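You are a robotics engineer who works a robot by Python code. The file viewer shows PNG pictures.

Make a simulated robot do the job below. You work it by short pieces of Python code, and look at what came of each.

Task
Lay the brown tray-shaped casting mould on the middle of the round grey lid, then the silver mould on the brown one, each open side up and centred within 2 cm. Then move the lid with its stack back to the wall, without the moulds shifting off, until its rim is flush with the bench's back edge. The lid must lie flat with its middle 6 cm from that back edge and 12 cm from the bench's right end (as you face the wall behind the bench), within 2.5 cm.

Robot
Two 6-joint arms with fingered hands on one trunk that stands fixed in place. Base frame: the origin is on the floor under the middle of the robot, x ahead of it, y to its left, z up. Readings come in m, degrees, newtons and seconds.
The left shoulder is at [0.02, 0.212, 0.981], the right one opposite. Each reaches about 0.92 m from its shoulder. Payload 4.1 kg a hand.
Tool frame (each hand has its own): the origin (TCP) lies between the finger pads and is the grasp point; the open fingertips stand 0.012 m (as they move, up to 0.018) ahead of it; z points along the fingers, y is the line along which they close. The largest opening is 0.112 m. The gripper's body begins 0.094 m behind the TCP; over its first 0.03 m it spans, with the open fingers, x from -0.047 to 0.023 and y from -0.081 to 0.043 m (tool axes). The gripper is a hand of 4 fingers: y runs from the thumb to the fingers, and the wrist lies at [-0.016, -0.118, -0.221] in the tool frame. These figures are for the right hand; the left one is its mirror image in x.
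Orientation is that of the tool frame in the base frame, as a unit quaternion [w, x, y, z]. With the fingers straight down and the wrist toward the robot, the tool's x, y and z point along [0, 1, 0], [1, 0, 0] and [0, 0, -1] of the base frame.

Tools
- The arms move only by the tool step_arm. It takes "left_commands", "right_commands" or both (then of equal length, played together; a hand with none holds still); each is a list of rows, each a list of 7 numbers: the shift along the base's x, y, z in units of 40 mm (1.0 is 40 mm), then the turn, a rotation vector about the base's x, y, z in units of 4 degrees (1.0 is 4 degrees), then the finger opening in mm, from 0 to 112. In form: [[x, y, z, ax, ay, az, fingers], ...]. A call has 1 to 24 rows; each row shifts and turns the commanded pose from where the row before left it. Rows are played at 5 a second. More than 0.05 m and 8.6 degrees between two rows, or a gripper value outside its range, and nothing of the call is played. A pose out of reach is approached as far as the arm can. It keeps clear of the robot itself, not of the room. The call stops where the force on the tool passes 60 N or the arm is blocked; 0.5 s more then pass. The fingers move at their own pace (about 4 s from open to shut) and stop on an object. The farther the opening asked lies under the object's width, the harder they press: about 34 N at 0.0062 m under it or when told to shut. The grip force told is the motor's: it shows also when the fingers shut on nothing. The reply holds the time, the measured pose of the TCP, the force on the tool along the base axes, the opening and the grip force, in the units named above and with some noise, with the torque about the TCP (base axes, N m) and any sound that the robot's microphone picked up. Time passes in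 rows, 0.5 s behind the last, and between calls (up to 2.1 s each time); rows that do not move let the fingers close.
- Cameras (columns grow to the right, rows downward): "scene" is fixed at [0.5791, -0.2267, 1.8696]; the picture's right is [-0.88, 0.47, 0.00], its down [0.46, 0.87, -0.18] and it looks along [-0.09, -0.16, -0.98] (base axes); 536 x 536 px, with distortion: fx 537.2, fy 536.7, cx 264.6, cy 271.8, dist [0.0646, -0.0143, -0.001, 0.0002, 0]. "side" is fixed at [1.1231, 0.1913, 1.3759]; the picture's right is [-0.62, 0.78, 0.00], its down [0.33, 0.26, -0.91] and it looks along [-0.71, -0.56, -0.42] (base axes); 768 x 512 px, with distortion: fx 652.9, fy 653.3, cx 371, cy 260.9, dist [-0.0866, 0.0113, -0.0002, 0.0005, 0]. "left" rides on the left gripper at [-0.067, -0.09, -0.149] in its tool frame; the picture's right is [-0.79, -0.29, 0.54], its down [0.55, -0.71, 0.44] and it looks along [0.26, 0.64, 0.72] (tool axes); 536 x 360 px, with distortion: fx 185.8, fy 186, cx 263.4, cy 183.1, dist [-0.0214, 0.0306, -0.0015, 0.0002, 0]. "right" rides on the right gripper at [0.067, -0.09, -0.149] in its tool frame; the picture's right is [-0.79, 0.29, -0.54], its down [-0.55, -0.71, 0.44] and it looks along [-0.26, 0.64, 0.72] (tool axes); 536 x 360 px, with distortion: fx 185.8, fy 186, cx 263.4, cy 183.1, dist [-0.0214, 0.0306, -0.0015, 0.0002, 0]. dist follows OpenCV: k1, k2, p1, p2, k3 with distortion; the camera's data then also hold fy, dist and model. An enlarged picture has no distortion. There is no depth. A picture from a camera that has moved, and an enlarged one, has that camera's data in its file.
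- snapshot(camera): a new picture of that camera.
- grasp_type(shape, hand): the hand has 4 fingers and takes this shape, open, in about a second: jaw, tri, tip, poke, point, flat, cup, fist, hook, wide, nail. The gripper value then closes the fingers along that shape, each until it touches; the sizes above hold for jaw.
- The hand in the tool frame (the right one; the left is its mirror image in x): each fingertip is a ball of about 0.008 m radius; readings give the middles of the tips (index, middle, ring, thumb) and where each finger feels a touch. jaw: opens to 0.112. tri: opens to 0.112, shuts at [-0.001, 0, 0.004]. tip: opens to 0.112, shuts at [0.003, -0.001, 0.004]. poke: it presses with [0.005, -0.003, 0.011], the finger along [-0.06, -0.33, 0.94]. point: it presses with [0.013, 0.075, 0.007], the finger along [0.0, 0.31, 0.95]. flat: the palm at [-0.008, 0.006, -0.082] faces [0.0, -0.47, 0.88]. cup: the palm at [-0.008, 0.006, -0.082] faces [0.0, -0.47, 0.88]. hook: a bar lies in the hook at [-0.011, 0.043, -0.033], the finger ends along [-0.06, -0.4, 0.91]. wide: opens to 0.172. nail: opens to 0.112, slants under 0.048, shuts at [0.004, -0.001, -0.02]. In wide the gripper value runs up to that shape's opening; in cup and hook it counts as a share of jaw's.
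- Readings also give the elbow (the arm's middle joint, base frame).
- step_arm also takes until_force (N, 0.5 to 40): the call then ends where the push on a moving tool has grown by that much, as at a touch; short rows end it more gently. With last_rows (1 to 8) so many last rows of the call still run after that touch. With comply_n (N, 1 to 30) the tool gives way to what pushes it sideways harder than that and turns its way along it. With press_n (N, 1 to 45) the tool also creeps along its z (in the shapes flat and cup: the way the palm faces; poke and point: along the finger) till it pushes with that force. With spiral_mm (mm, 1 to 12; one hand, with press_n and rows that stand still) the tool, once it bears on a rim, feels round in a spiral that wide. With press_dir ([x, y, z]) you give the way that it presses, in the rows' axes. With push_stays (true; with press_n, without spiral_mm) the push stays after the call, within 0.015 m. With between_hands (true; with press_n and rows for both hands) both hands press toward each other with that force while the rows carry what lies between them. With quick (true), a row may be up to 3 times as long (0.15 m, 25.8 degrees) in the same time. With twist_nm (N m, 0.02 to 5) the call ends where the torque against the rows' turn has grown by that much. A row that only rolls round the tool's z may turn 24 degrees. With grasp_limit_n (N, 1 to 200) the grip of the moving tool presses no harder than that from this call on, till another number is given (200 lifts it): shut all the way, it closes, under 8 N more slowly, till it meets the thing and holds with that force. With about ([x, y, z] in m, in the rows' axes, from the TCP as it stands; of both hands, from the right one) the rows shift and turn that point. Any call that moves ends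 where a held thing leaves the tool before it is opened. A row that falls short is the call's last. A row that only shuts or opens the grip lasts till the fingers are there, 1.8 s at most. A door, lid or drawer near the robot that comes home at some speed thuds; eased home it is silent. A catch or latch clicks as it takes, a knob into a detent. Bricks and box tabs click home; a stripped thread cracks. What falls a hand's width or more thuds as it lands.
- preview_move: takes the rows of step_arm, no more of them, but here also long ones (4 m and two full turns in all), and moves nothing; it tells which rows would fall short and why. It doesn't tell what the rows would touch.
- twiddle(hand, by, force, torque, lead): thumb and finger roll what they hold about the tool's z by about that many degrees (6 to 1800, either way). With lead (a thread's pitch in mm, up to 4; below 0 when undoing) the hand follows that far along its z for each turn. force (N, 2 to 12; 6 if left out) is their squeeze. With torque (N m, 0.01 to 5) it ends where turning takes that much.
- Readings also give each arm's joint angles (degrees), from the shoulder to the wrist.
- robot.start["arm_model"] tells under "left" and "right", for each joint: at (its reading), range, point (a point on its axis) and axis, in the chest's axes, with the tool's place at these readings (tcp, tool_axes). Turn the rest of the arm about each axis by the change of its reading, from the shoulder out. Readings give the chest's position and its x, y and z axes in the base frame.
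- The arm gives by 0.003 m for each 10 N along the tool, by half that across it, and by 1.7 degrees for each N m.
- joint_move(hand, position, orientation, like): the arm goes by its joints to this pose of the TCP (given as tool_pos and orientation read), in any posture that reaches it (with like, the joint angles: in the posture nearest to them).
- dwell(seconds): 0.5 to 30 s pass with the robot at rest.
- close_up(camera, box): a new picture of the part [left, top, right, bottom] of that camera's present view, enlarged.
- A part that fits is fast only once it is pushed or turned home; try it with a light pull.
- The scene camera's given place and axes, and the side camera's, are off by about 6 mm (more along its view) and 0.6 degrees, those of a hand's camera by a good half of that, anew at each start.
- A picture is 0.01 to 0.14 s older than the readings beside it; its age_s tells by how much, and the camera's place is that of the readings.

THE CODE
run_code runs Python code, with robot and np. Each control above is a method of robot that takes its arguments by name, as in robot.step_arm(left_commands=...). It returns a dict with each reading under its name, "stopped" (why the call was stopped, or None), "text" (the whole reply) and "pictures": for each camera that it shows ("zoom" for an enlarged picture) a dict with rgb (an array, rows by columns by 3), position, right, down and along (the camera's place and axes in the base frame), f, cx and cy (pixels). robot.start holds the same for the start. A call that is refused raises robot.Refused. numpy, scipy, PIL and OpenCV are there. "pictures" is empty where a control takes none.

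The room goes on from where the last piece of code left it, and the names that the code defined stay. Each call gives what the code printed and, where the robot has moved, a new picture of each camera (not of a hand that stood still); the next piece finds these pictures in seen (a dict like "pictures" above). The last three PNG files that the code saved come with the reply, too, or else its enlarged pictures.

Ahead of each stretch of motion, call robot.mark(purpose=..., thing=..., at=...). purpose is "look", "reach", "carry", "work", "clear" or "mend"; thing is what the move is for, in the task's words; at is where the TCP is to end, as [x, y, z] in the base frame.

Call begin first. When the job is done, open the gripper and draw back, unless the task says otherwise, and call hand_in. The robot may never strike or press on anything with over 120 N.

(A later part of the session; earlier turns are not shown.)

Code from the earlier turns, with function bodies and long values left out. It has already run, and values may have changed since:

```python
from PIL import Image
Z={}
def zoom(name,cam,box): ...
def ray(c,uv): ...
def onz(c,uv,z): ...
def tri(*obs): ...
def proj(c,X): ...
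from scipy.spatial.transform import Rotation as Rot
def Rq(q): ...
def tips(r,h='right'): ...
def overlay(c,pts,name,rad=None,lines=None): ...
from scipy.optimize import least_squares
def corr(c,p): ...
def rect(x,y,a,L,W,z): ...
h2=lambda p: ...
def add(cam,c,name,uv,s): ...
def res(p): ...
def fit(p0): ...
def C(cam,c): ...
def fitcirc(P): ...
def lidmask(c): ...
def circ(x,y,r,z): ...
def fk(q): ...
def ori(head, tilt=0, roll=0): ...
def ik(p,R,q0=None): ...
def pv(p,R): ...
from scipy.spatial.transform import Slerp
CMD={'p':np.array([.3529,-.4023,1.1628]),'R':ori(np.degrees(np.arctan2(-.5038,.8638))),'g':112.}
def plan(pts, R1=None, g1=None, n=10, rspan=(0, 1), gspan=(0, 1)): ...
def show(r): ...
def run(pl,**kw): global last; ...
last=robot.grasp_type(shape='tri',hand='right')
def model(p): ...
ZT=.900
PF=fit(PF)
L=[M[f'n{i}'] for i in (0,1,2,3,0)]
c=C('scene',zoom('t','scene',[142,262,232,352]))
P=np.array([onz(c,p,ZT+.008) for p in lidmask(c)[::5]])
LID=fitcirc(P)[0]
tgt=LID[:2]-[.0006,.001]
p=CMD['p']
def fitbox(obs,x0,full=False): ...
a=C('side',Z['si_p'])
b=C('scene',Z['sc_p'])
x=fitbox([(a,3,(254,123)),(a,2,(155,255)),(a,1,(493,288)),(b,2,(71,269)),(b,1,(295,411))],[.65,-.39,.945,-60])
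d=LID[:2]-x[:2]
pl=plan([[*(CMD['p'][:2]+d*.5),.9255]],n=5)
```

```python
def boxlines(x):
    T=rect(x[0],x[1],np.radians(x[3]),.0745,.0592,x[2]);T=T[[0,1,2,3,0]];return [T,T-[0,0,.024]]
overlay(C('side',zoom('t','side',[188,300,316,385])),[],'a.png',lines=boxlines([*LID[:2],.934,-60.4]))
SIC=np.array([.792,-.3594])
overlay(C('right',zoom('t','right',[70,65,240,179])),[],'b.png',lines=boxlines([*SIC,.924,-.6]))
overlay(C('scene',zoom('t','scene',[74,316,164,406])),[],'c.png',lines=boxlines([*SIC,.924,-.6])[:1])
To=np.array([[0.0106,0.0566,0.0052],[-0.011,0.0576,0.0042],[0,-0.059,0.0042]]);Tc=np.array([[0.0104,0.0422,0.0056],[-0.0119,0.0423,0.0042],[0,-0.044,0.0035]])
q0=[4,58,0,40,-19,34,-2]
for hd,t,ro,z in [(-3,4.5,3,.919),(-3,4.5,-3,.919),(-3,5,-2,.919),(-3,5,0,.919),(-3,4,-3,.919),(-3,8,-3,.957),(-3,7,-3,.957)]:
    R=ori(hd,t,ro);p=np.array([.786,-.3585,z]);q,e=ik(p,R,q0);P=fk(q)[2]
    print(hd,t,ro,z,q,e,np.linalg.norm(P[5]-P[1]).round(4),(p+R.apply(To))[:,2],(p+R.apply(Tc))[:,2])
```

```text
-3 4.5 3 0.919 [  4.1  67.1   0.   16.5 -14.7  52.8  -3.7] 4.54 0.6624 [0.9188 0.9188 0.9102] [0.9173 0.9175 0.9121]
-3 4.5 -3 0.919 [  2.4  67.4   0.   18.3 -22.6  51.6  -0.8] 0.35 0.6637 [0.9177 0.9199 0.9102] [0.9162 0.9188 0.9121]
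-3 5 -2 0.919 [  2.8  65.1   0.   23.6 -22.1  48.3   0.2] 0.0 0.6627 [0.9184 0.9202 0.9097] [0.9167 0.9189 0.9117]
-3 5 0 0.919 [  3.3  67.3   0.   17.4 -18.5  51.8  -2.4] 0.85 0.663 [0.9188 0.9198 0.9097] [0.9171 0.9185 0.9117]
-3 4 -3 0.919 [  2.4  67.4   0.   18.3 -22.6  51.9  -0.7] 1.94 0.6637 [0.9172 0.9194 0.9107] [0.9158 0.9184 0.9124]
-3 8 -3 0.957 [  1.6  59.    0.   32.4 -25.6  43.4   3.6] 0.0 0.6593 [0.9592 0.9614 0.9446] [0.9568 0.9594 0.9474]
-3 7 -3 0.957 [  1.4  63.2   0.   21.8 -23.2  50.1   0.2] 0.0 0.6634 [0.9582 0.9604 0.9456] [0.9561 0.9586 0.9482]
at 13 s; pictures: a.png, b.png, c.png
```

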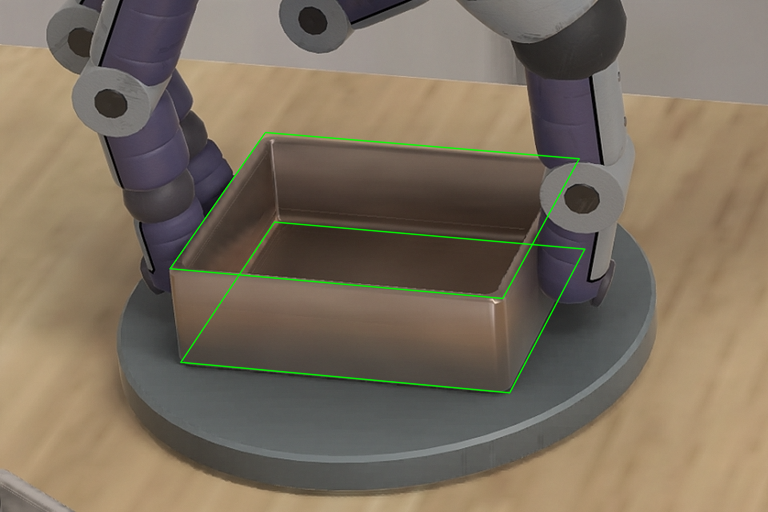

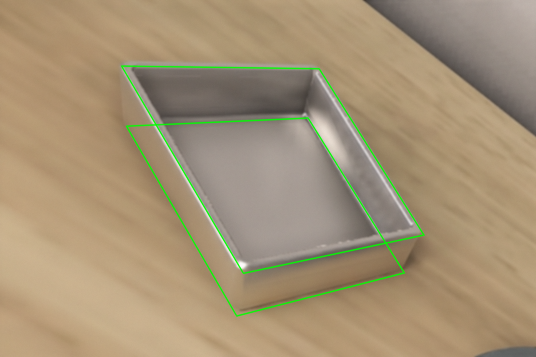

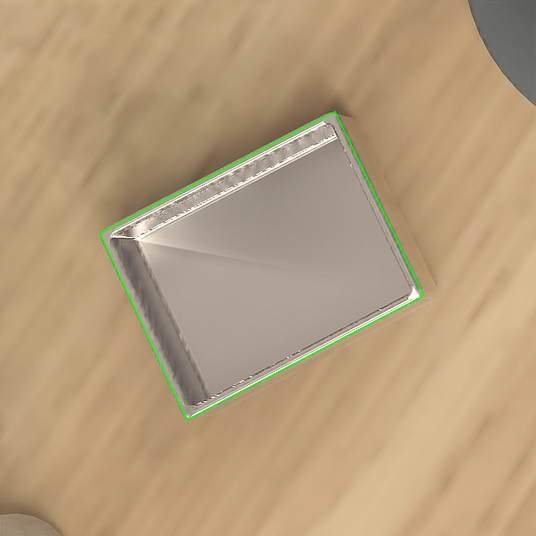

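```python
CMD['R']=ori(-60.3)
p=CMD['p'].copy();CMD['g']=90.
pl=plan([[p[0],p[1],.965],[p[0]+.02,p[1]+.004,.99],[.775,-.36,.985],[.786,-.3585,.958]],ori(-3,8.3,-2),101,n=16,rspan=(.16,.98),gspan=(0,.15))
print(np.abs(np.array(pl['rows'])).max(0))
t=robot.preview_move(right_commands=pl['rows'])['text'];print(t)
assert t.startswith('every row')
robot.mark(purpose='clear',thing='brown mould',at=[*map(float,p)])
last=robot.step_arm(right_commands=[[0,0,0,0,0,0,90]]);show(last)
assert last['right_gripper_width']>.085
robot.mark(purpose='reach',thing='silver mould',at=[.786,-.3585,.92])
run(pl)
overlay(C('side',zoom('si_p','side',[70,300,320,467])),tips(last),'a.png',.008,lines=boxlines([*SIC,.924,-.6])[:1]+boxlines([*LID[:2],.934,-60.4])[:1])
overlay(C('right',zoom('t','right',[150,140,350,274])),[],'b.png',lines=boxlines([*SIC,.924,-.6])[:1]);
```

```text
[  0.4567   0.1097   0.3502   0.1877   0.1866   1.6965 101.    ]
every row is in reach
right fingertips at the last pose, as now bent (base frame): [[0.828, -0.351, 0.959], [0.826, -0.372, 0.961], [0.75, -0.382, 1.018], [0.742, -0.357, 0.948]]
{'stopped': None, 't': 14.3, 'tool_pos': [0.6501, -0.3893, 0.9284], 'orientation': [-0.001, 0.967, 0.256, 0.0], 'contact_force': [0.2, 0.3, 0.5], 'mean force': [0.01, -0.08, -0.2], 'ft_torque': [-0.01, 0.01, 0.0], 'gripper_width': 0.0917, 'finger_force': 0.2, 'shape': 'tri', 'fingertips': [[0.0111, 0.0524, 0.0056], [-0.0111, 0.0528, 0.0043], [-0.0268, -0.0216, -0.0462], [-0.0001, -0.0537, 0.0042]], 'joint angles': [-0.4, 40.6, 0.0, 81.9, -67.0, 56.4, 97.0], 'elbow': [0.2906, -0.2983, 1.2247], "right joints allow a turn about the tool's z of": [40.0, -40.0]}
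cmd [ 0.6501 -0.3893  0.9284] rot err [ 0.1107  0.0294 -0.0438]
{'stopped': None, 't': 18.0, 'tool_pos': [0.7838, -0.3595, 0.9594], 'orientation': [0.064, 0.724, 0.686, 0.038], 'contact_force': [0.1, -0.3, -0.1], 'ft_torque': [0.0, 0.02, 0.0], 'gripper_width': 0.1015, 'finger_force': 0.0, 'shape': 'tri', 'fingertips': [[0.0112, 0.0586, 0.005], [-0.01, 0.0581, 0.0038], [-0.0277, -0.0202, -0.046], [0.0007, -0.0595, 0.0034]], 'joint angles': [1.9, 57.4, 0.0, 35.0, -24.7, 41.9, 3.7], 'elbow': [0.3554, -0.28, 1.1347], "right joints allow a turn about the tool's z of": [40.0, 0.0]}
cmd [ 0.786  -0.3585  0.958 ] rot err [ 0.0994 -0.0287  0.0653]
at 18 s; pictures: scene, right, side, a.png, b.png
```

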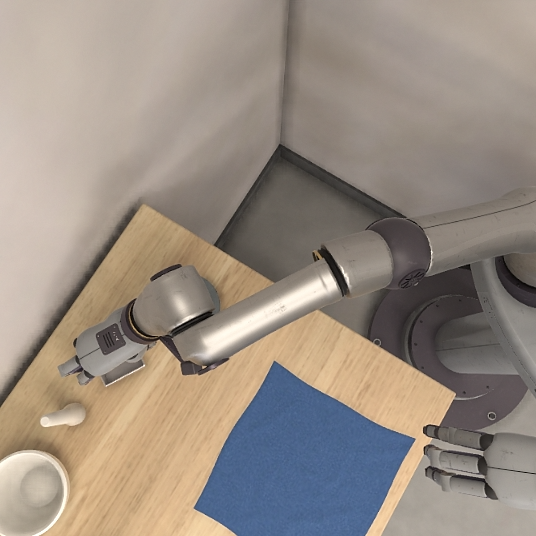

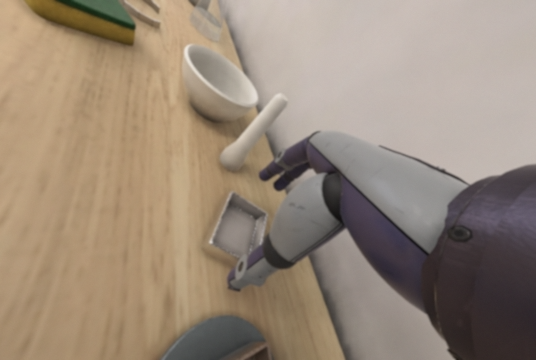

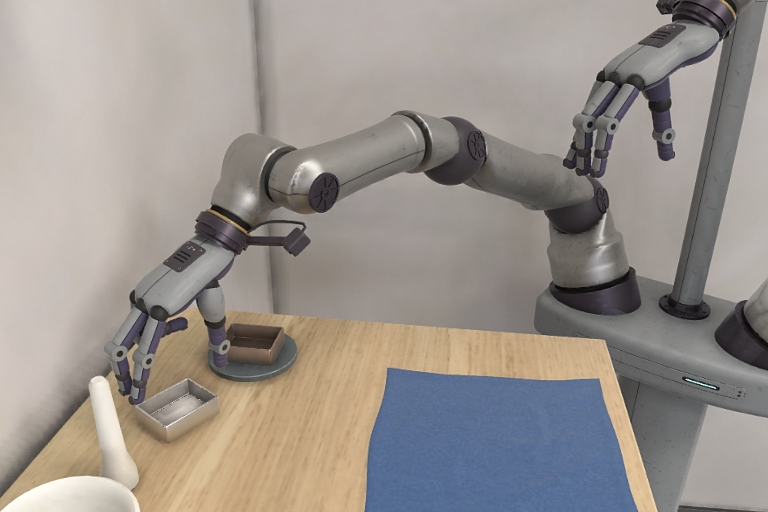

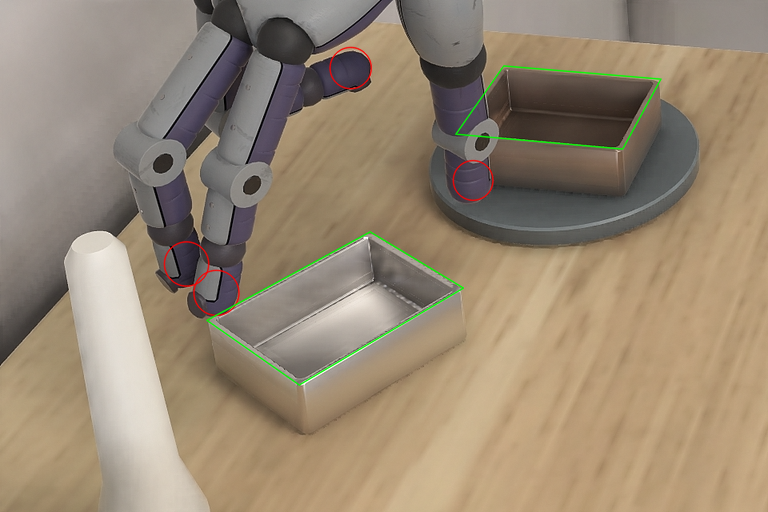

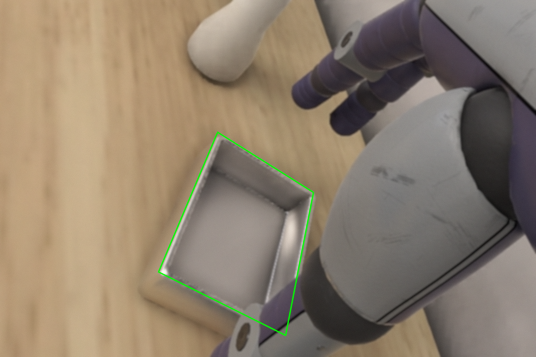

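```python
pl=plan([[.7875,-.358,.9195]],ori(-3,5.4,-2),101,n=6)
t=robot.preview_move(right_commands=pl['rows'])['text'];print(t)
assert t.startswith('every row')
run(pl,until_force=5);print(tips(last))
overlay(C('side',zoom('si_p','side',[90,345,270,465])),tips(last),'a.png',.008,lines=boxlines([*SIC,.924,-.6])[:1])
overlay(C('right',zoom('t','right',[170,150,370,284])),[],'b.png',lines=boxlines([*SIC,.924,-.6])[:1]);
```

```text
every row is in reach
right fingertips at the last pose, as now bent (base frame): [[0.845, -0.35, 0.92], [0.844, -0.372, 0.922], [0.76, -0.382, 0.965], [0.728, -0.355, 0.912]]
{'stopped': None, 't': 20.2, 'tool_pos': [0.7874, -0.3585, 0.9211], 'orientation': [0.049, 0.725, 0.687, 0.019], 'contact_force': [0.5, 0.6, -0.2], 'ft_torque': [0.0, -0.02, -0.02], 'gripper_width': 0.1015, 'finger_force': 0.1, 'shape': 'tri', 'fingertips': [[0.0112, 0.0586, 0.005], [-0.01, 0.0581, 0.0038], [-0.0277, -0.0202, -0.046], [0.0007, -0.0595, 0.0034]], 'joint angles': [2.8, 64.0, 0.0, 25.9, -22.6, 46.6, 0.6], 'elbow': [0.369, -0.2732, 1.0984], "right joints allow a turn about the tool's z of": [40.0, 0.0]}
cmd [ 0.7875 -0.358   0.9195] rot err [-0.2969 -0.1582  0.0006]
[[ 0.8467 -0.3506  0.9214]
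 [ 0.845  -0.3716  0.9234]
 [ 0.7614 -0.383   0.966 ]
 [ 0.7286 -0.3549  0.9119]]
at 20 s; pictures: scene, right, side, a.png, b.png
```

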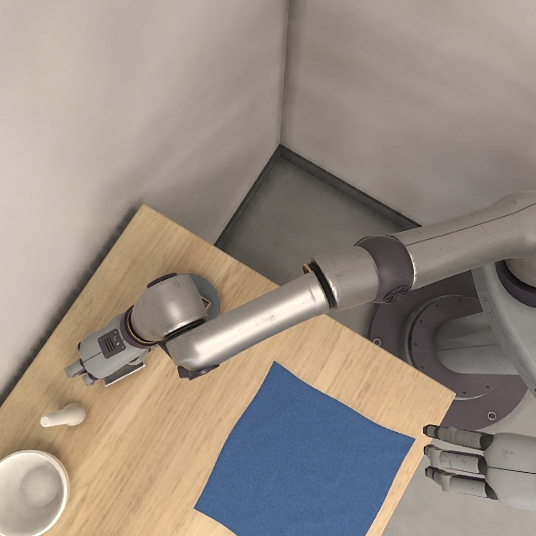

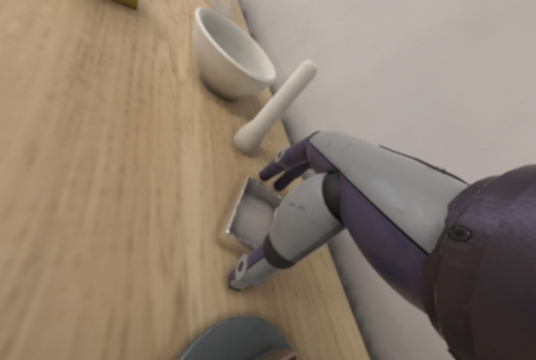

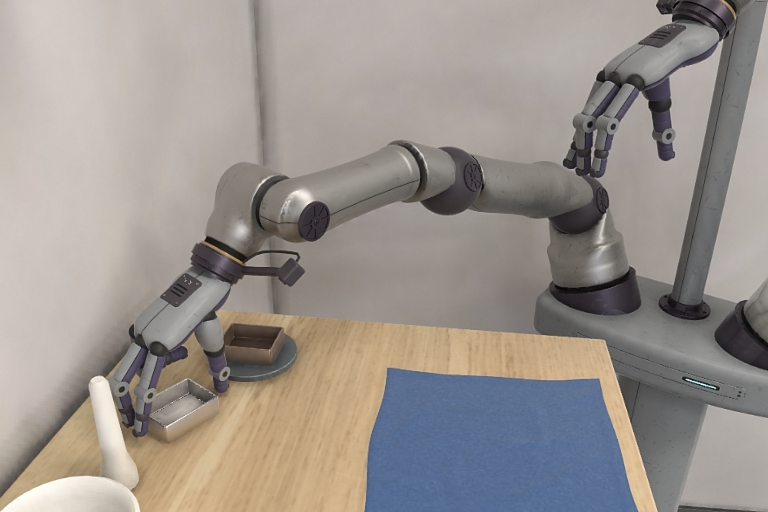

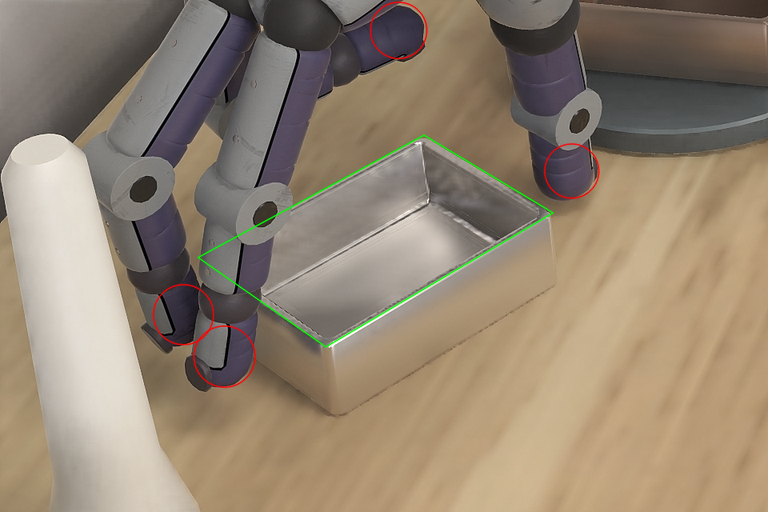

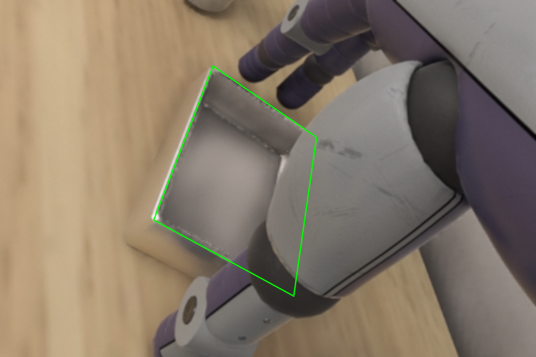

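```python
pl=plan([CMD['p']+[-.0015,0,-.0025]],ori(-3,4.8,-2),85,n=3)
pl['rows']+= [[0,0,0,0,0,0,62.]]*2;pl['G'][-1]=62.
t=robot.preview_move(right_commands=pl['rows'])['text'];print(t)
assert t.startswith('every row')
run(pl,grasp_limit_n=12);print(tips(last))
overlay(C('side',zoom('si_g','side',[114,368,242,453])),[],'a.png')
overlay(C('scene',zoom('sc_g','scene',[74,316,164,406])),[],'b.png');
```

```text
every row is in reach
right fingertips at the last pose, as now bent (base frame): [[0.844, -0.35, 0.917], [0.842, -0.372, 0.919], [0.759, -0.382, 0.963], [0.726, -0.355, 0.91]]
{'stopped': None, 't': 22.4, 'tool_pos': [0.7857, -0.3583, 0.918], 'orientation': [0.044, 0.725, 0.687, 0.017], 'contact_force': [1.4, -1.3, 0.3], 'mean force': [0.38, -0.27, -0.12], 'ft_torque': [-0.03, 0.03, -0.01], 'gripper_width': 0.0714, 'finger_force': 12.1, 'shape': 'tri', 'fingertips': [[0.0099, 0.0426, 0.005], [-0.0112, 0.0444, 0.0032], [-0.0274, -0.0243, -0.0556], [0.0009, -0.0432, 0.0035]], 'touch': [[0.0101, 0.0374, 0.0016], [-0.0104, 0.0376, 0.0041], None, [0.0, -0.037, 0.0039]], 'joint angles': [2.8, 63.8, 0.0, 26.7, -22.6, 46.6, 0.9], 'elbow': [0.3684, -0.2747, 1.0978], "right joints allow a turn about the tool's z of": [40.0, 0.0]}
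cmd [ 0.786 -0.358  0.917] rot err [-0.0704 -0.1976  0.0017]
[[ 0.8291 -0.3508  0.9164]
 [ 0.8295 -0.3719  0.9191]
 [ 0.7553 -0.3821  0.9722]
 [ 0.7431 -0.3553  0.9107]]
at 22 s; pictures: scene, right, side, a.png, b.png
```

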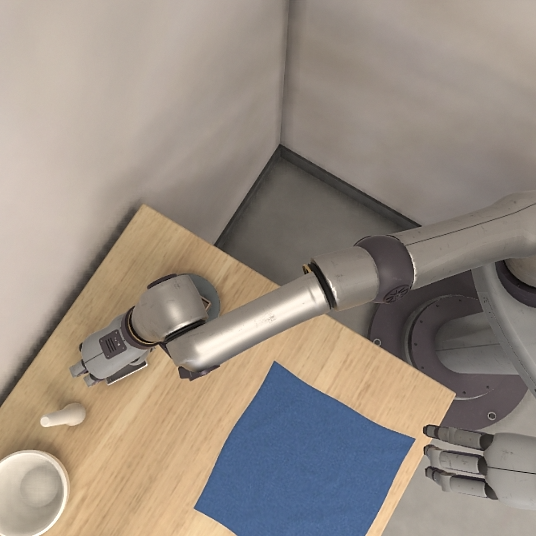

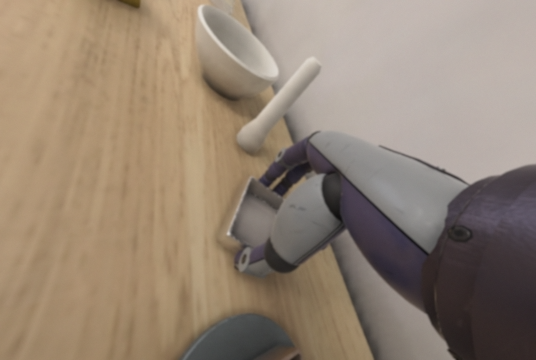

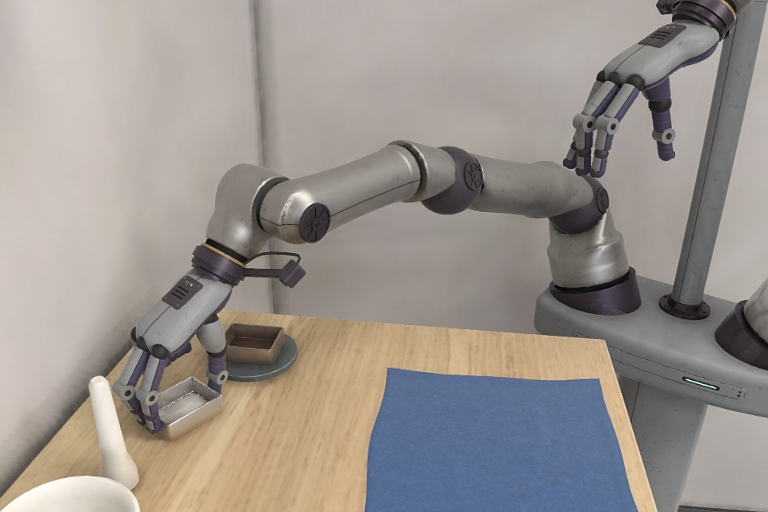

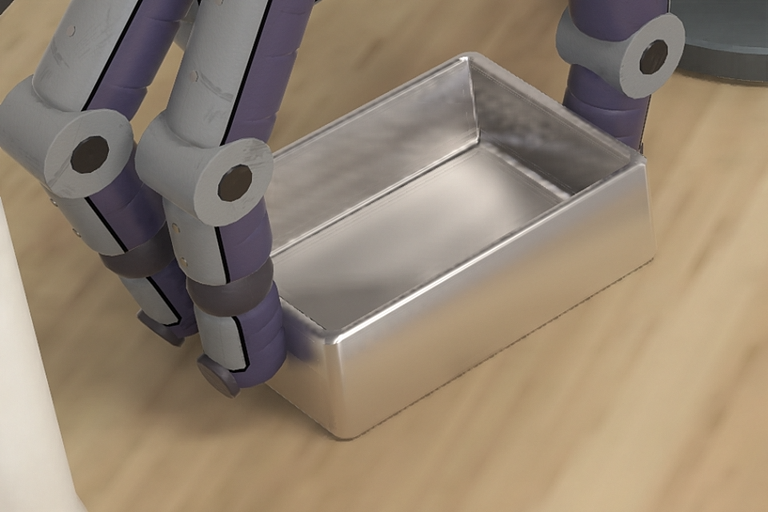

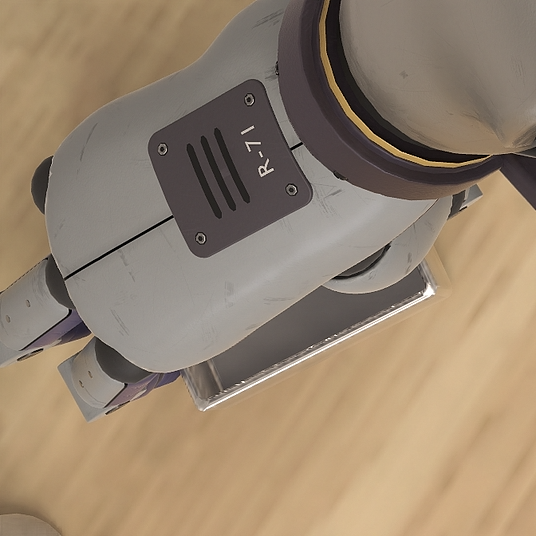

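```python
a=C('side',Z['si_g']);b=C('scene',Z['sc_g'])
x=fitbox([(a,0,(470,50)),(a,1,(647,157)),(a,2,(333,343)),(b,1,(438,291)),(b,2,(202,412))],[.786,-.36,.924,0])
turn=29.6-x[3];Rz=Rot.from_euler('z',turn,degrees=True)
off=Rz.apply(x[:3]-np.array(last['right_tool_pos']));tgt=LID[:2]-off[:2];print(turn,off,tgt)
pl=plan([[.773,-.358,.972],[.745,-.364,.988],[*tgt,.992],[*tgt,.963]],Rz*CMD['R'],62,n=15,rspan=(.22,.9))
t=robot.preview_move(right_commands=pl['rows'])['text'];print(t);print(pl['X'])
assert t.startswith('every row')
robot.mark(purpose='carry',thing='silver mould',at=[*map(float,tgt),.952])
run(pl)
overlay(C('side',zoom('si_p','side',[185,283,313,368])),[],'a.png')
overlay(C('scene',zoom('sc_p','scene',[142,262,232,352])),[],'b.png')
Image.fromarray(zoom('r_p','right',[170,160,340,274])['rgb']).resize((1072,720),Image.BICUBIC).save('c.png')
```

```text
box [ 0.7874 -0.3589  0.9235 -0.8802] rms px 1.4
30.480222118043333 [0.0018 0.0003 0.0055] [ 0.6486 -0.3893]
every row is in reach
right fingertips at the last pose, as now bent (base frame): [[0.681, -0.361, 0.962], [0.692, -0.379, 0.964], [0.634, -0.425, 1.018], [0.61, -0.409, 0.956]]
[[ 0.786  -0.358   0.917 ]
 [ 0.7855 -0.358   0.9191]
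 [ 0.7839 -0.358   0.9254]
 [ 0.7812 -0.3581  0.9354]
 [ 0.7771 -0.3583  0.9488]
 [ 0.7709 -0.359   0.9644]
 [ 0.7598 -0.3608  0.9795]
 [ 0.741  -0.3653  0.9857]
 [ 0.721  -0.3704  0.9884]
 [ 0.7013 -0.3755  0.9898]
 [ 0.6829 -0.3803  0.9899]
 [ 0.6668 -0.3845  0.987 ]
 [ 0.6552 -0.3876  0.9802]
 [ 0.6498 -0.389   0.9715]
 [ 0.6486 -0.3893  0.9652]
 [ 0.6486 -0.3893  0.963 ]]
{'stopped': None, 't': 25.7, 'tool_pos': [0.6483, -0.389, 0.9635], 'orientation': [0.037, 0.518, 0.854, 0.028], 'contact_force': [0.1, 0.2, -2.9], 'ft_torque': [0.03, 0.02, 0.01], 'gripper_width': 0.0712, 'finger_force': 12.2, 'shape': 'tri', 'fingertips': [[0.0099, 0.0426, 0.005], [-0.0112, 0.0444, 0.0032], [-0.0267, -0.0261, -0.0631], [-0.0002, -0.0441, 0.0036]], 'touch': [[0.0101, 0.0385, 0.0035], [-0.0116, 0.0383, 0.0045], None, [0.0004, -0.0379, 0.0042]], 'joint angles': [11.6, 36.8, 0.0, 60.0, 10.6, 47.1, -51.3], 'elbow': [0.2655, -0.3554, 1.2245], "right joints allow a turn about the tool's z of": [20.0, -20.0]}
cmd [ 0.6486 -0.3893  0.963 ] rot err [ 0.0956 -0.112   0.1291]
at 26 s; pictures: scene, right, side, a.png, b.png, c.png
```

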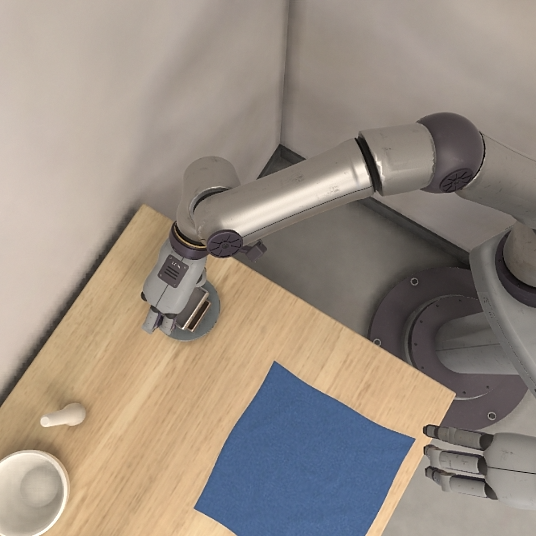

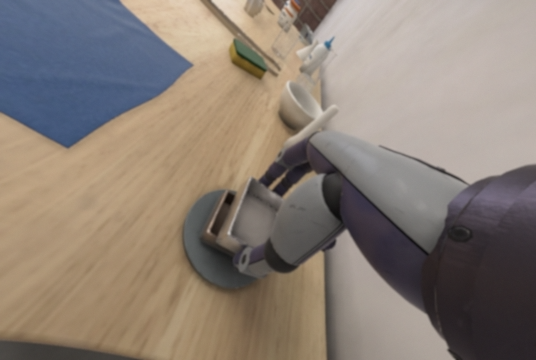

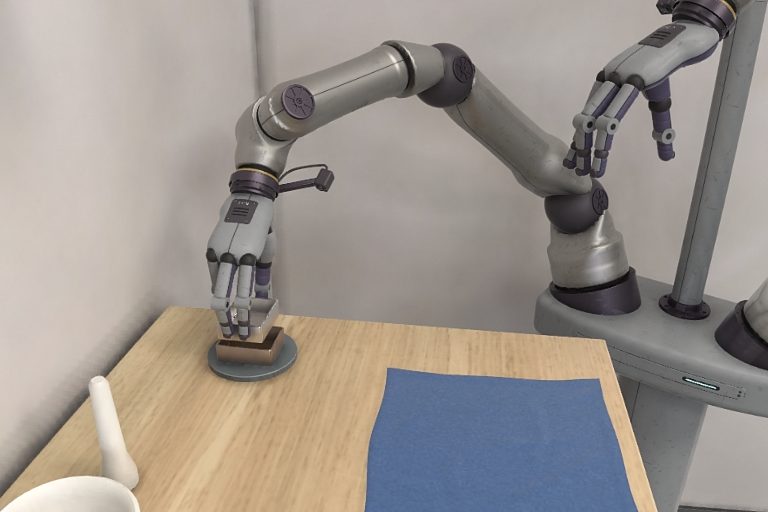

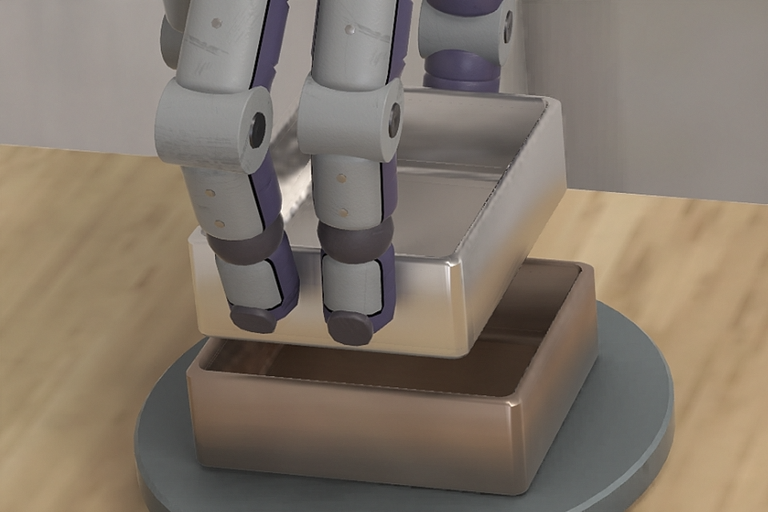

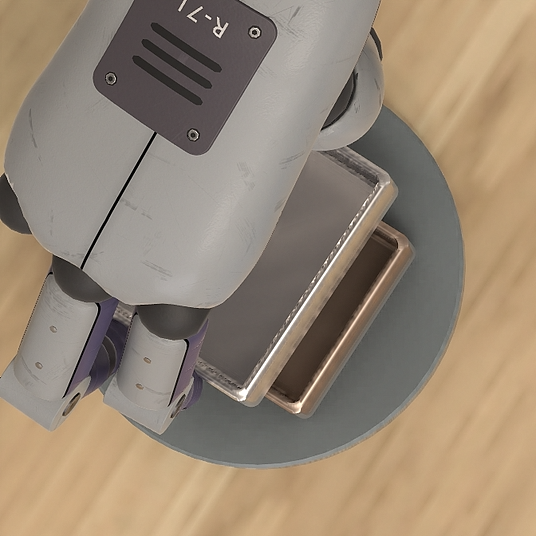

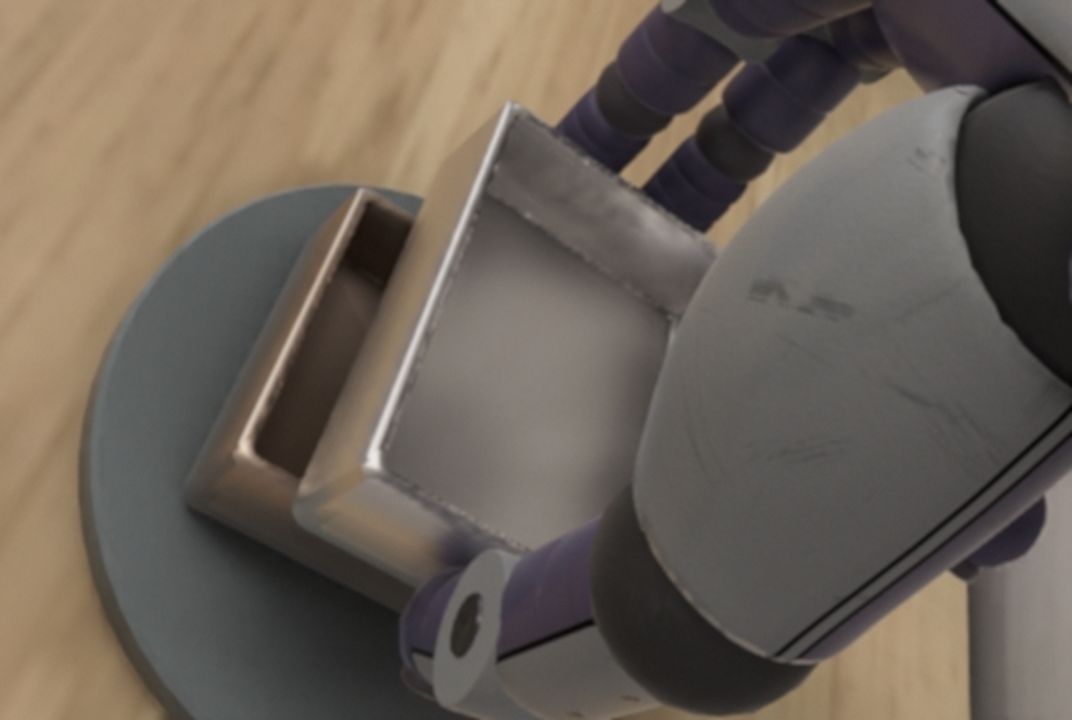

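```python
a=C('side',Z['si_p']);b=C('scene',Z['sc_p'])
xs=fitbox([(a,1,(560,97)),(a,2,(461,264)),(a,3,(186,240)),(b,1,(393,175)),(b,2,(246,401)),(a,6,(466,360)),(a,7,(197,335))],[.65,-.39,.97,30])
xb=fitbox([(a,0,(595,263)),(a,1,(521,404)),(a,2,(184,373)),(b,0,(411,239)),(b,1,(301,412))],[.65,-.39,.934,-60])
d=xb[:2]-xs[:2];print(d);assert np.linalg.norm(d)<.005
pl=plan([[*(CMD['p'][:2]+d*.7),.9485]],n=5)
Rk=CMD['R'];run(pl,until_force=4);CMD['R']=Rk
overlay(C('side',zoom('si_p','side',[185,283,313,368])),[],'a.png');
```

```text
box [ 0.6492 -0.3915  0.97   29.4792] rms px 1.41
box [  0.651   -0.3887   0.9334 -60.1278] rms px 0.99
[0.0018 0.0027]
{'stopped': None, 't': 26.9, 'tool_pos': [0.6495, -0.3884, 0.9504], 'orientation': [0.038, 0.518, 0.854, 0.028], 'contact_force': [-1.0, 1.7, 2.2], 'ft_torque': [-0.05, 0.04, 0.02], 'gripper_width': 0.0711, 'finger_force': 12.2, 'shape': 'tri', 'fingertips': [[0.0099, 0.0426, 0.005], [-0.0115, 0.043, 0.0039], [-0.0267, -0.0261, -0.0631], [-0.0002, -0.0441, 0.0036]], 'touch': [[0.0104, 0.0378, 0.0015], [-0.0102, 0.0385, 0.0037], None, [0.0003, -0.0377, 0.0038]], 'joint angles': [11.9, 37.3, 0.0, 61.4, 11.2, 45.2, -52.2], 'elbow': [0.2699, -0.3527, 1.2199], "right joints allow a turn about the tool's z of": [20.0, -30.0]}
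cmd [ 0.6498 -0.3874  0.9485] rot err [ 0.0361 -0.2098  0.126 ]
at 27 s; pictures: scene, right, side, a.png
```

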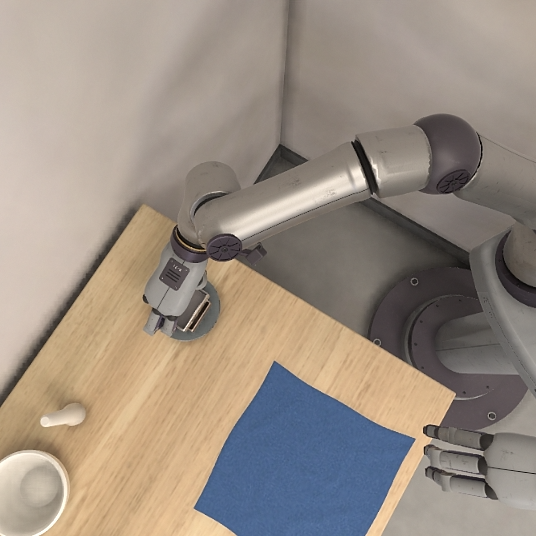

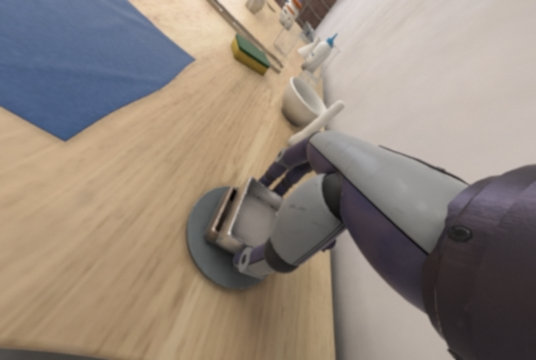

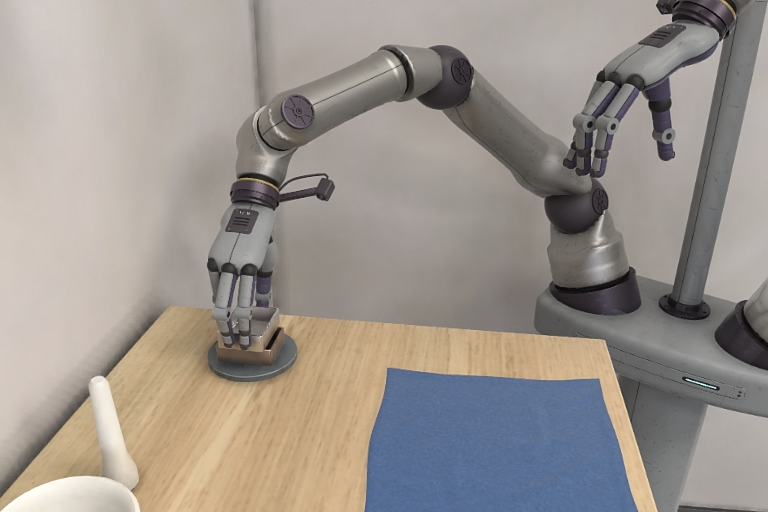

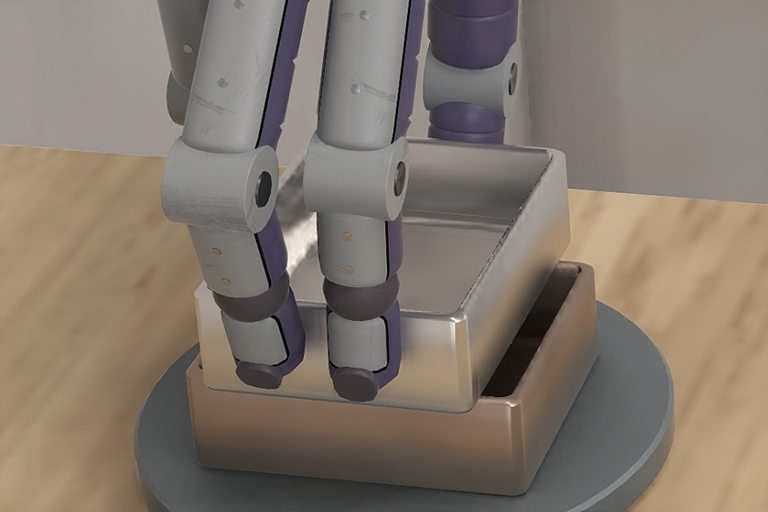

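```python
c1=PF[34:36];c2=PF[36:38];v=(c2-c1)/np.linalg.norm(c2-c1);u=np.array([v[1],-v[0]])
GOAL=c1+.12*u+.0605*v;dp=(GOAL-LID[:2]);print(GOAL,np.linalg.norm(dp));dp/=np.linalg.norm(dp);hd=np.degrees(np.arctan2(dp[1],dp[0]));print(hd)
RP=ori(hd,-2);TO=np.array([[0.0117,0.0626,0.0039],[-0.0101,0.0643,0.004],[-0.0007,-0.0647,0.0016]]);mid=TO[:2].mean(0)
P0=np.array([*(LID[:2]-dp*.084),.913])-RP.apply(mid);print(P0)
p=CMD['p'].copy();CMD['g']=90.
pl=plan([[p[0],p[1],1.0],[*(P0[:2]),1.0],P0],RP,112,n=20,gspan=(0,.25))
w=np.array([0,0,0,0,.3,.65,1,1,1,1,1,1,1,1,1,.8,.5,.2,0,0]);f=np.concatenate([[0],np.cumsum(w)/w.sum()]).clip(0,1)
pl['Rs']=Slerp([0,1],Rot.concatenate([CMD['R'],RP]))(f)
for i,r in enumerate(pl['rows']): r[3:6]=map(float,(pl['Rs'][i+1]*pl['Rs'][i].inv()).as_rotvec(degrees=True)/4)
print(np.abs(np.array(pl['rows'])).max(0))
for X,R in zip(pl['X'],pl['Rs']):
    T=X+R.apply(TO);print(np.linalg.norm(T[:,:2]-LID[:2],axis=1),T[:,2]-.008)
t=robot.preview_move(right_commands=pl['rows'])['text'];print(t)
```

```text
[ 0.7067 -0.4874] 0.11337133532676891
-60.18191006184335
[ 0.5764 -0.2617  0.9192]
[  0.2229   0.3817   0.3214   0.0924   0.1437   1.9103 112.    ]
[0.0644 0.0653 0.064 ] [0.9414 0.9422 0.9335]
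[0.0644 0.0653 0.064 ] [0.9428 0.9436 0.9349]
[0.0645 0.0652 0.0641] [0.947  0.9478 0.939 ]
[0.0646 0.0651 0.0641] [0.9537 0.9545 0.9458]
[0.0651 0.0647 0.0644] [0.9625 0.9633 0.9546]
[0.0662 0.0638 0.0659] [0.9723 0.973  0.9646]
[0.0679 0.062  0.0708] [0.981  0.9816 0.9737]
[0.0692 0.0589 0.0818] [0.987  0.9874 0.9806]
[0.0711 0.0561 0.0975] [0.9902 0.9904 0.9849]
[0.0738 0.0547 0.1164] [0.9912 0.9912 0.987 ]
[0.0775 0.056  0.1368] [0.9901 0.99   0.9872]
[0.0819 0.0602 0.1573] [0.9859 0.9857 0.9845]
[0.0862 0.0661 0.176 ] [0.9778 0.9776 0.9778]
[0.0889 0.0717 0.1909] [0.9661 0.9658 0.9676]
[0.0891 0.0757 0.2011] [0.9525 0.9522 0.9555]
[0.0876 0.0785 0.2072] [0.939  0.9387 0.9436]
[0.0863 0.0811 0.2103] [0.9271 0.9269 0.9329]
[0.0856 0.0829 0.2115] [0.9175 0.9174 0.924 ]
[0.0855 0.0838 0.2119] [0.9106 0.9105 0.9174]
[0.0855 0.0839 0.212 ] [0.9065 0.9063 0.9132]
[0.0855 0.0839 0.212 ] [0.9051 0.9049 0.9118]
every row is in reach
right fingertips at the last pose, as now bent (base frame): [[0.605, -0.294, 0.913], [0.587, -0.304, 0.914], [0.541, -0.255, 0.984], [0.553, -0.223, 0.917]]
at 27 s; pictures: scene, side
```

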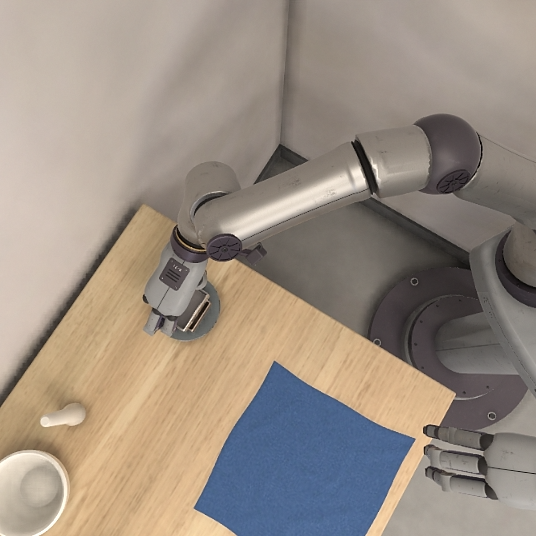

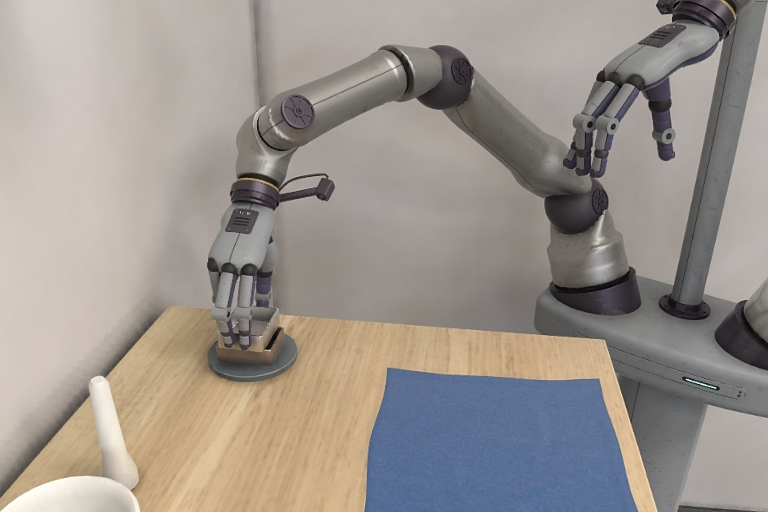

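```python
robot.mark(purpose='clear',thing='silver mould',at=[*map(float,p)])
last=robot.step_arm(right_commands=[[0,0,0,0,0,0,90]]);show(last)
assert last['right_gripper_width']>.085
robot.mark(purpose='reach',thing='grey lid',at=[*map(float,P0)])
run(pl);print(tips(last))
overlay(C('side',zoom('si_p','side',[195,280,375,400])),tips(last),'a.png',.008,lines=[circ(*LID,.91)])
overlay(C('scene',zoom('sc_p','scene',[142,262,232,352])),[],'b.png',lines=[circ(*LID,.91)]);
```

```text
{'stopped': None, 't': 28.8, 'tool_pos': [0.6493, -0.3884, 0.9507], 'orientation': [0.037, 0.518, 0.854, 0.028], 'contact_force': [0.0, -0.1, -0.4], 'mean force': [0.02, 0.04, -0.11], 'ft_torque': [0.03, -0.01, -0.01], 'gripper_width': 0.0912, 'finger_force': 0.1, 'shape': 'tri', 'fingertips': [[0.0114, 0.0533, 0.0051], [-0.0105, 0.053, 0.0047], [-0.027, -0.0216, -0.0466], [-0.0007, -0.0539, 0.0037]], 'joint angles': [11.9, 37.3, 0.0, 61.4, 11.2, 45.3, -52.2], 'elbow': [0.2699, -0.3527, 1.2199], "right joints allow a turn about the tool's z of": [20.0, -30.0]}
cmd [ 0.6498 -0.3874  0.9485] rot err [ 0.0956 -0.112   0.1291]
{'stopped': None, 't': 33.2, 'tool_pos': [0.5741, -0.2614, 0.9203], 'orientation': [-0.016, 0.966, 0.259, -0.005], 'contact_force': [-0.3, 0.8, 0.4], 'ft_torque': [-0.01, -0.02, 0.0], 'gripper_width': 0.1073, 'finger_force': 0.0, 'shape': 'tri', 'fingertips': [[0.0119, 0.0635, 0.0041], [-0.011, 0.064, 0.0044], [-0.0272, -0.0214, -0.0462], [0.0, -0.0638, 0.0022]], 'joint angles': [-13.5, 33.7, 0.0, 104.8, -68.2, 58.8, 117.6], 'elbow': [0.2503, -0.259, 1.2709], "right joints allow a turn about the tool's z of": [70.0, -60.0]}
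cmd [ 0.5764 -0.2617  0.9192] rot err [-0.1095  0.0276  0.2011]
[[ 0.6161 -0.3103  0.9141]
 [ 0.5965 -0.3222  0.9138]
 [ 0.5407 -0.2578  0.9672]
 [ 0.5422 -0.2061  0.9202]]
at 33 s; pictures: scene, right, side, a.png, b.png
```

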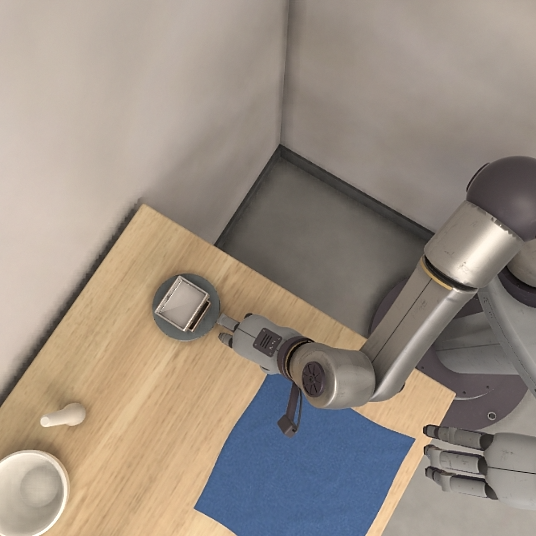

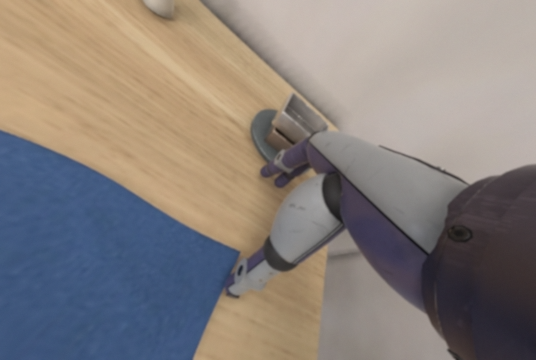

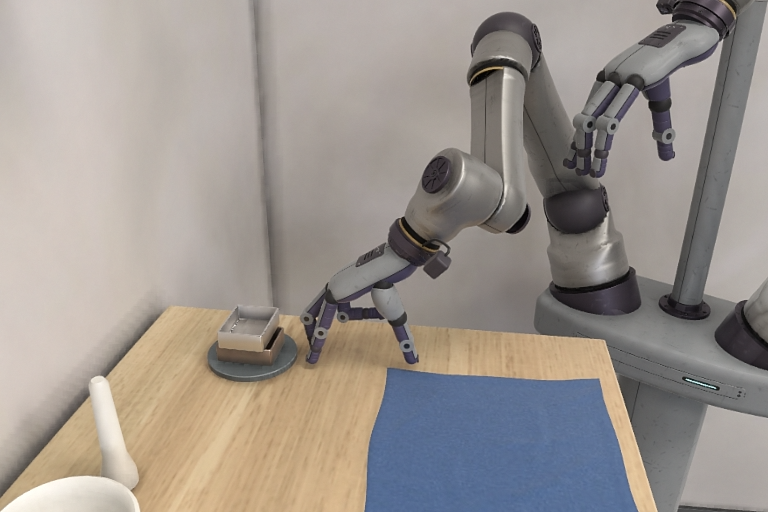

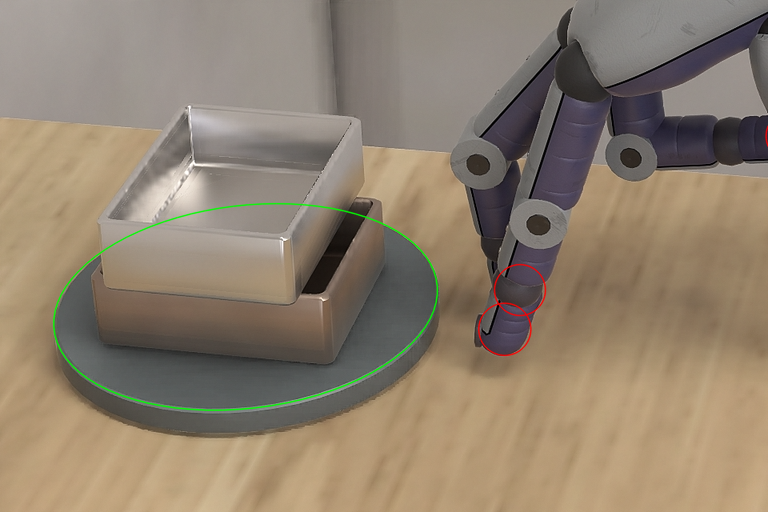

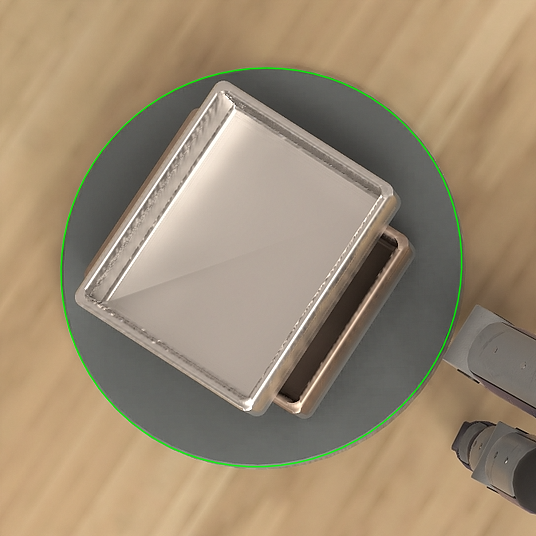

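```python
a=C('side',Z['si_p']);b=C('scene',Z['sc_p'])
xs=fitbox([(a,0,(184,105)),(a,1,(362,118)),(a,2,(290,239)),(a,3,(96,221)),(b,0,(220,78)),(b,1,(395,186)),(b,2,(250,413)),(b,3,(73,301))],[.65,-.39,.96,30],True)
d3=np.array([*dp,0]);u3=np.array([*u,0])
p=CMD['p']+u3*.0018+[0,0,-.0042]
pl=plan([p+d3*.006,p+d3*.016,p+d3*.105],n=20)
print(pl['X'][:7]);t=robot.preview_move(right_commands=pl['rows'])['text'];print(t);assert t.startswith('every row')
robot.mark(purpose='work',thing='grey lid',at=[*map(float,p+d3*.131)])
run(pl,until_force=20);CMD['R']=RP;print(tips(last))
overlay(C('side',zoom('si_p','side',[150,270,330,390])),tips(last),'a.png',.008,lines=[circ(*GOAL,.06,.91)])
overlay(C('scene',zoom('sc_p','scene',[85,220,205,340])),[],'b.png',lines=[circ(*GOAL,.06,.91)]);
```

```text
box [ 0.6505 -0.3897  0.9575 29.7161 -0.4236  0.0596] rms px 0.94
[[ 0.5764 -0.2617  0.9192]
 [ 0.5768 -0.262   0.9188]
 [ 0.578  -0.2632  0.9178]
 [ 0.5799 -0.2653  0.9164]
 [ 0.5824 -0.2686  0.9151]
 [ 0.5851 -0.2733  0.915 ]
 [ 0.5883 -0.2788  0.915 ]]
every row is in reach
right fingertips at the last pose, as now bent (base frame): [[0.671, -0.401, 0.909], [0.651, -0.413, 0.908], [0.596, -0.349, 0.962], [0.597, -0.297, 0.916]]
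{'stopped': None, 't': 38.4, 'tool_pos': [0.629, -0.3508, 0.9158], 'orientation': [-0.016, 0.966, 0.258, -0.004], 'contact_force': [-1.0, 1.1, 0.7], 'ft_torque': [-0.02, 0.02, -0.02], 'gripper_width': 0.1066, 'finger_force': 0.0, 'shape': 'tri', 'fingertips': [[0.0119, 0.0635, 0.0041], [-0.0114, 0.0645, 0.0049], [-0.0272, -0.0214, -0.0462], [0.0, -0.0638, 0.0022]], 'touch': [[0.0088, 0.0706, 0.0086], [-0.0051, 0.0721, 0.003], None, None], 'joint angles': [-3.2, 38.6, 0.0, 89.7, -67.3, 55.7, 103.0], 'elbow': [0.2795, -0.2892, 1.2396], "right joints allow a turn about the tool's z of": [50.0, -50.0]}
cmd [ 0.6302 -0.3519  0.915 ] rot err [-0.0806 -0.0811  0.0885]
[[ 0.6709 -0.3998  0.9096]
 [ 0.6512 -0.4122  0.9088]
 [ 0.5955 -0.3472  0.9627]
 [ 0.5972 -0.2955  0.9157]]
at 38 s; pictures: scene, right, side, a.png, b.png
```

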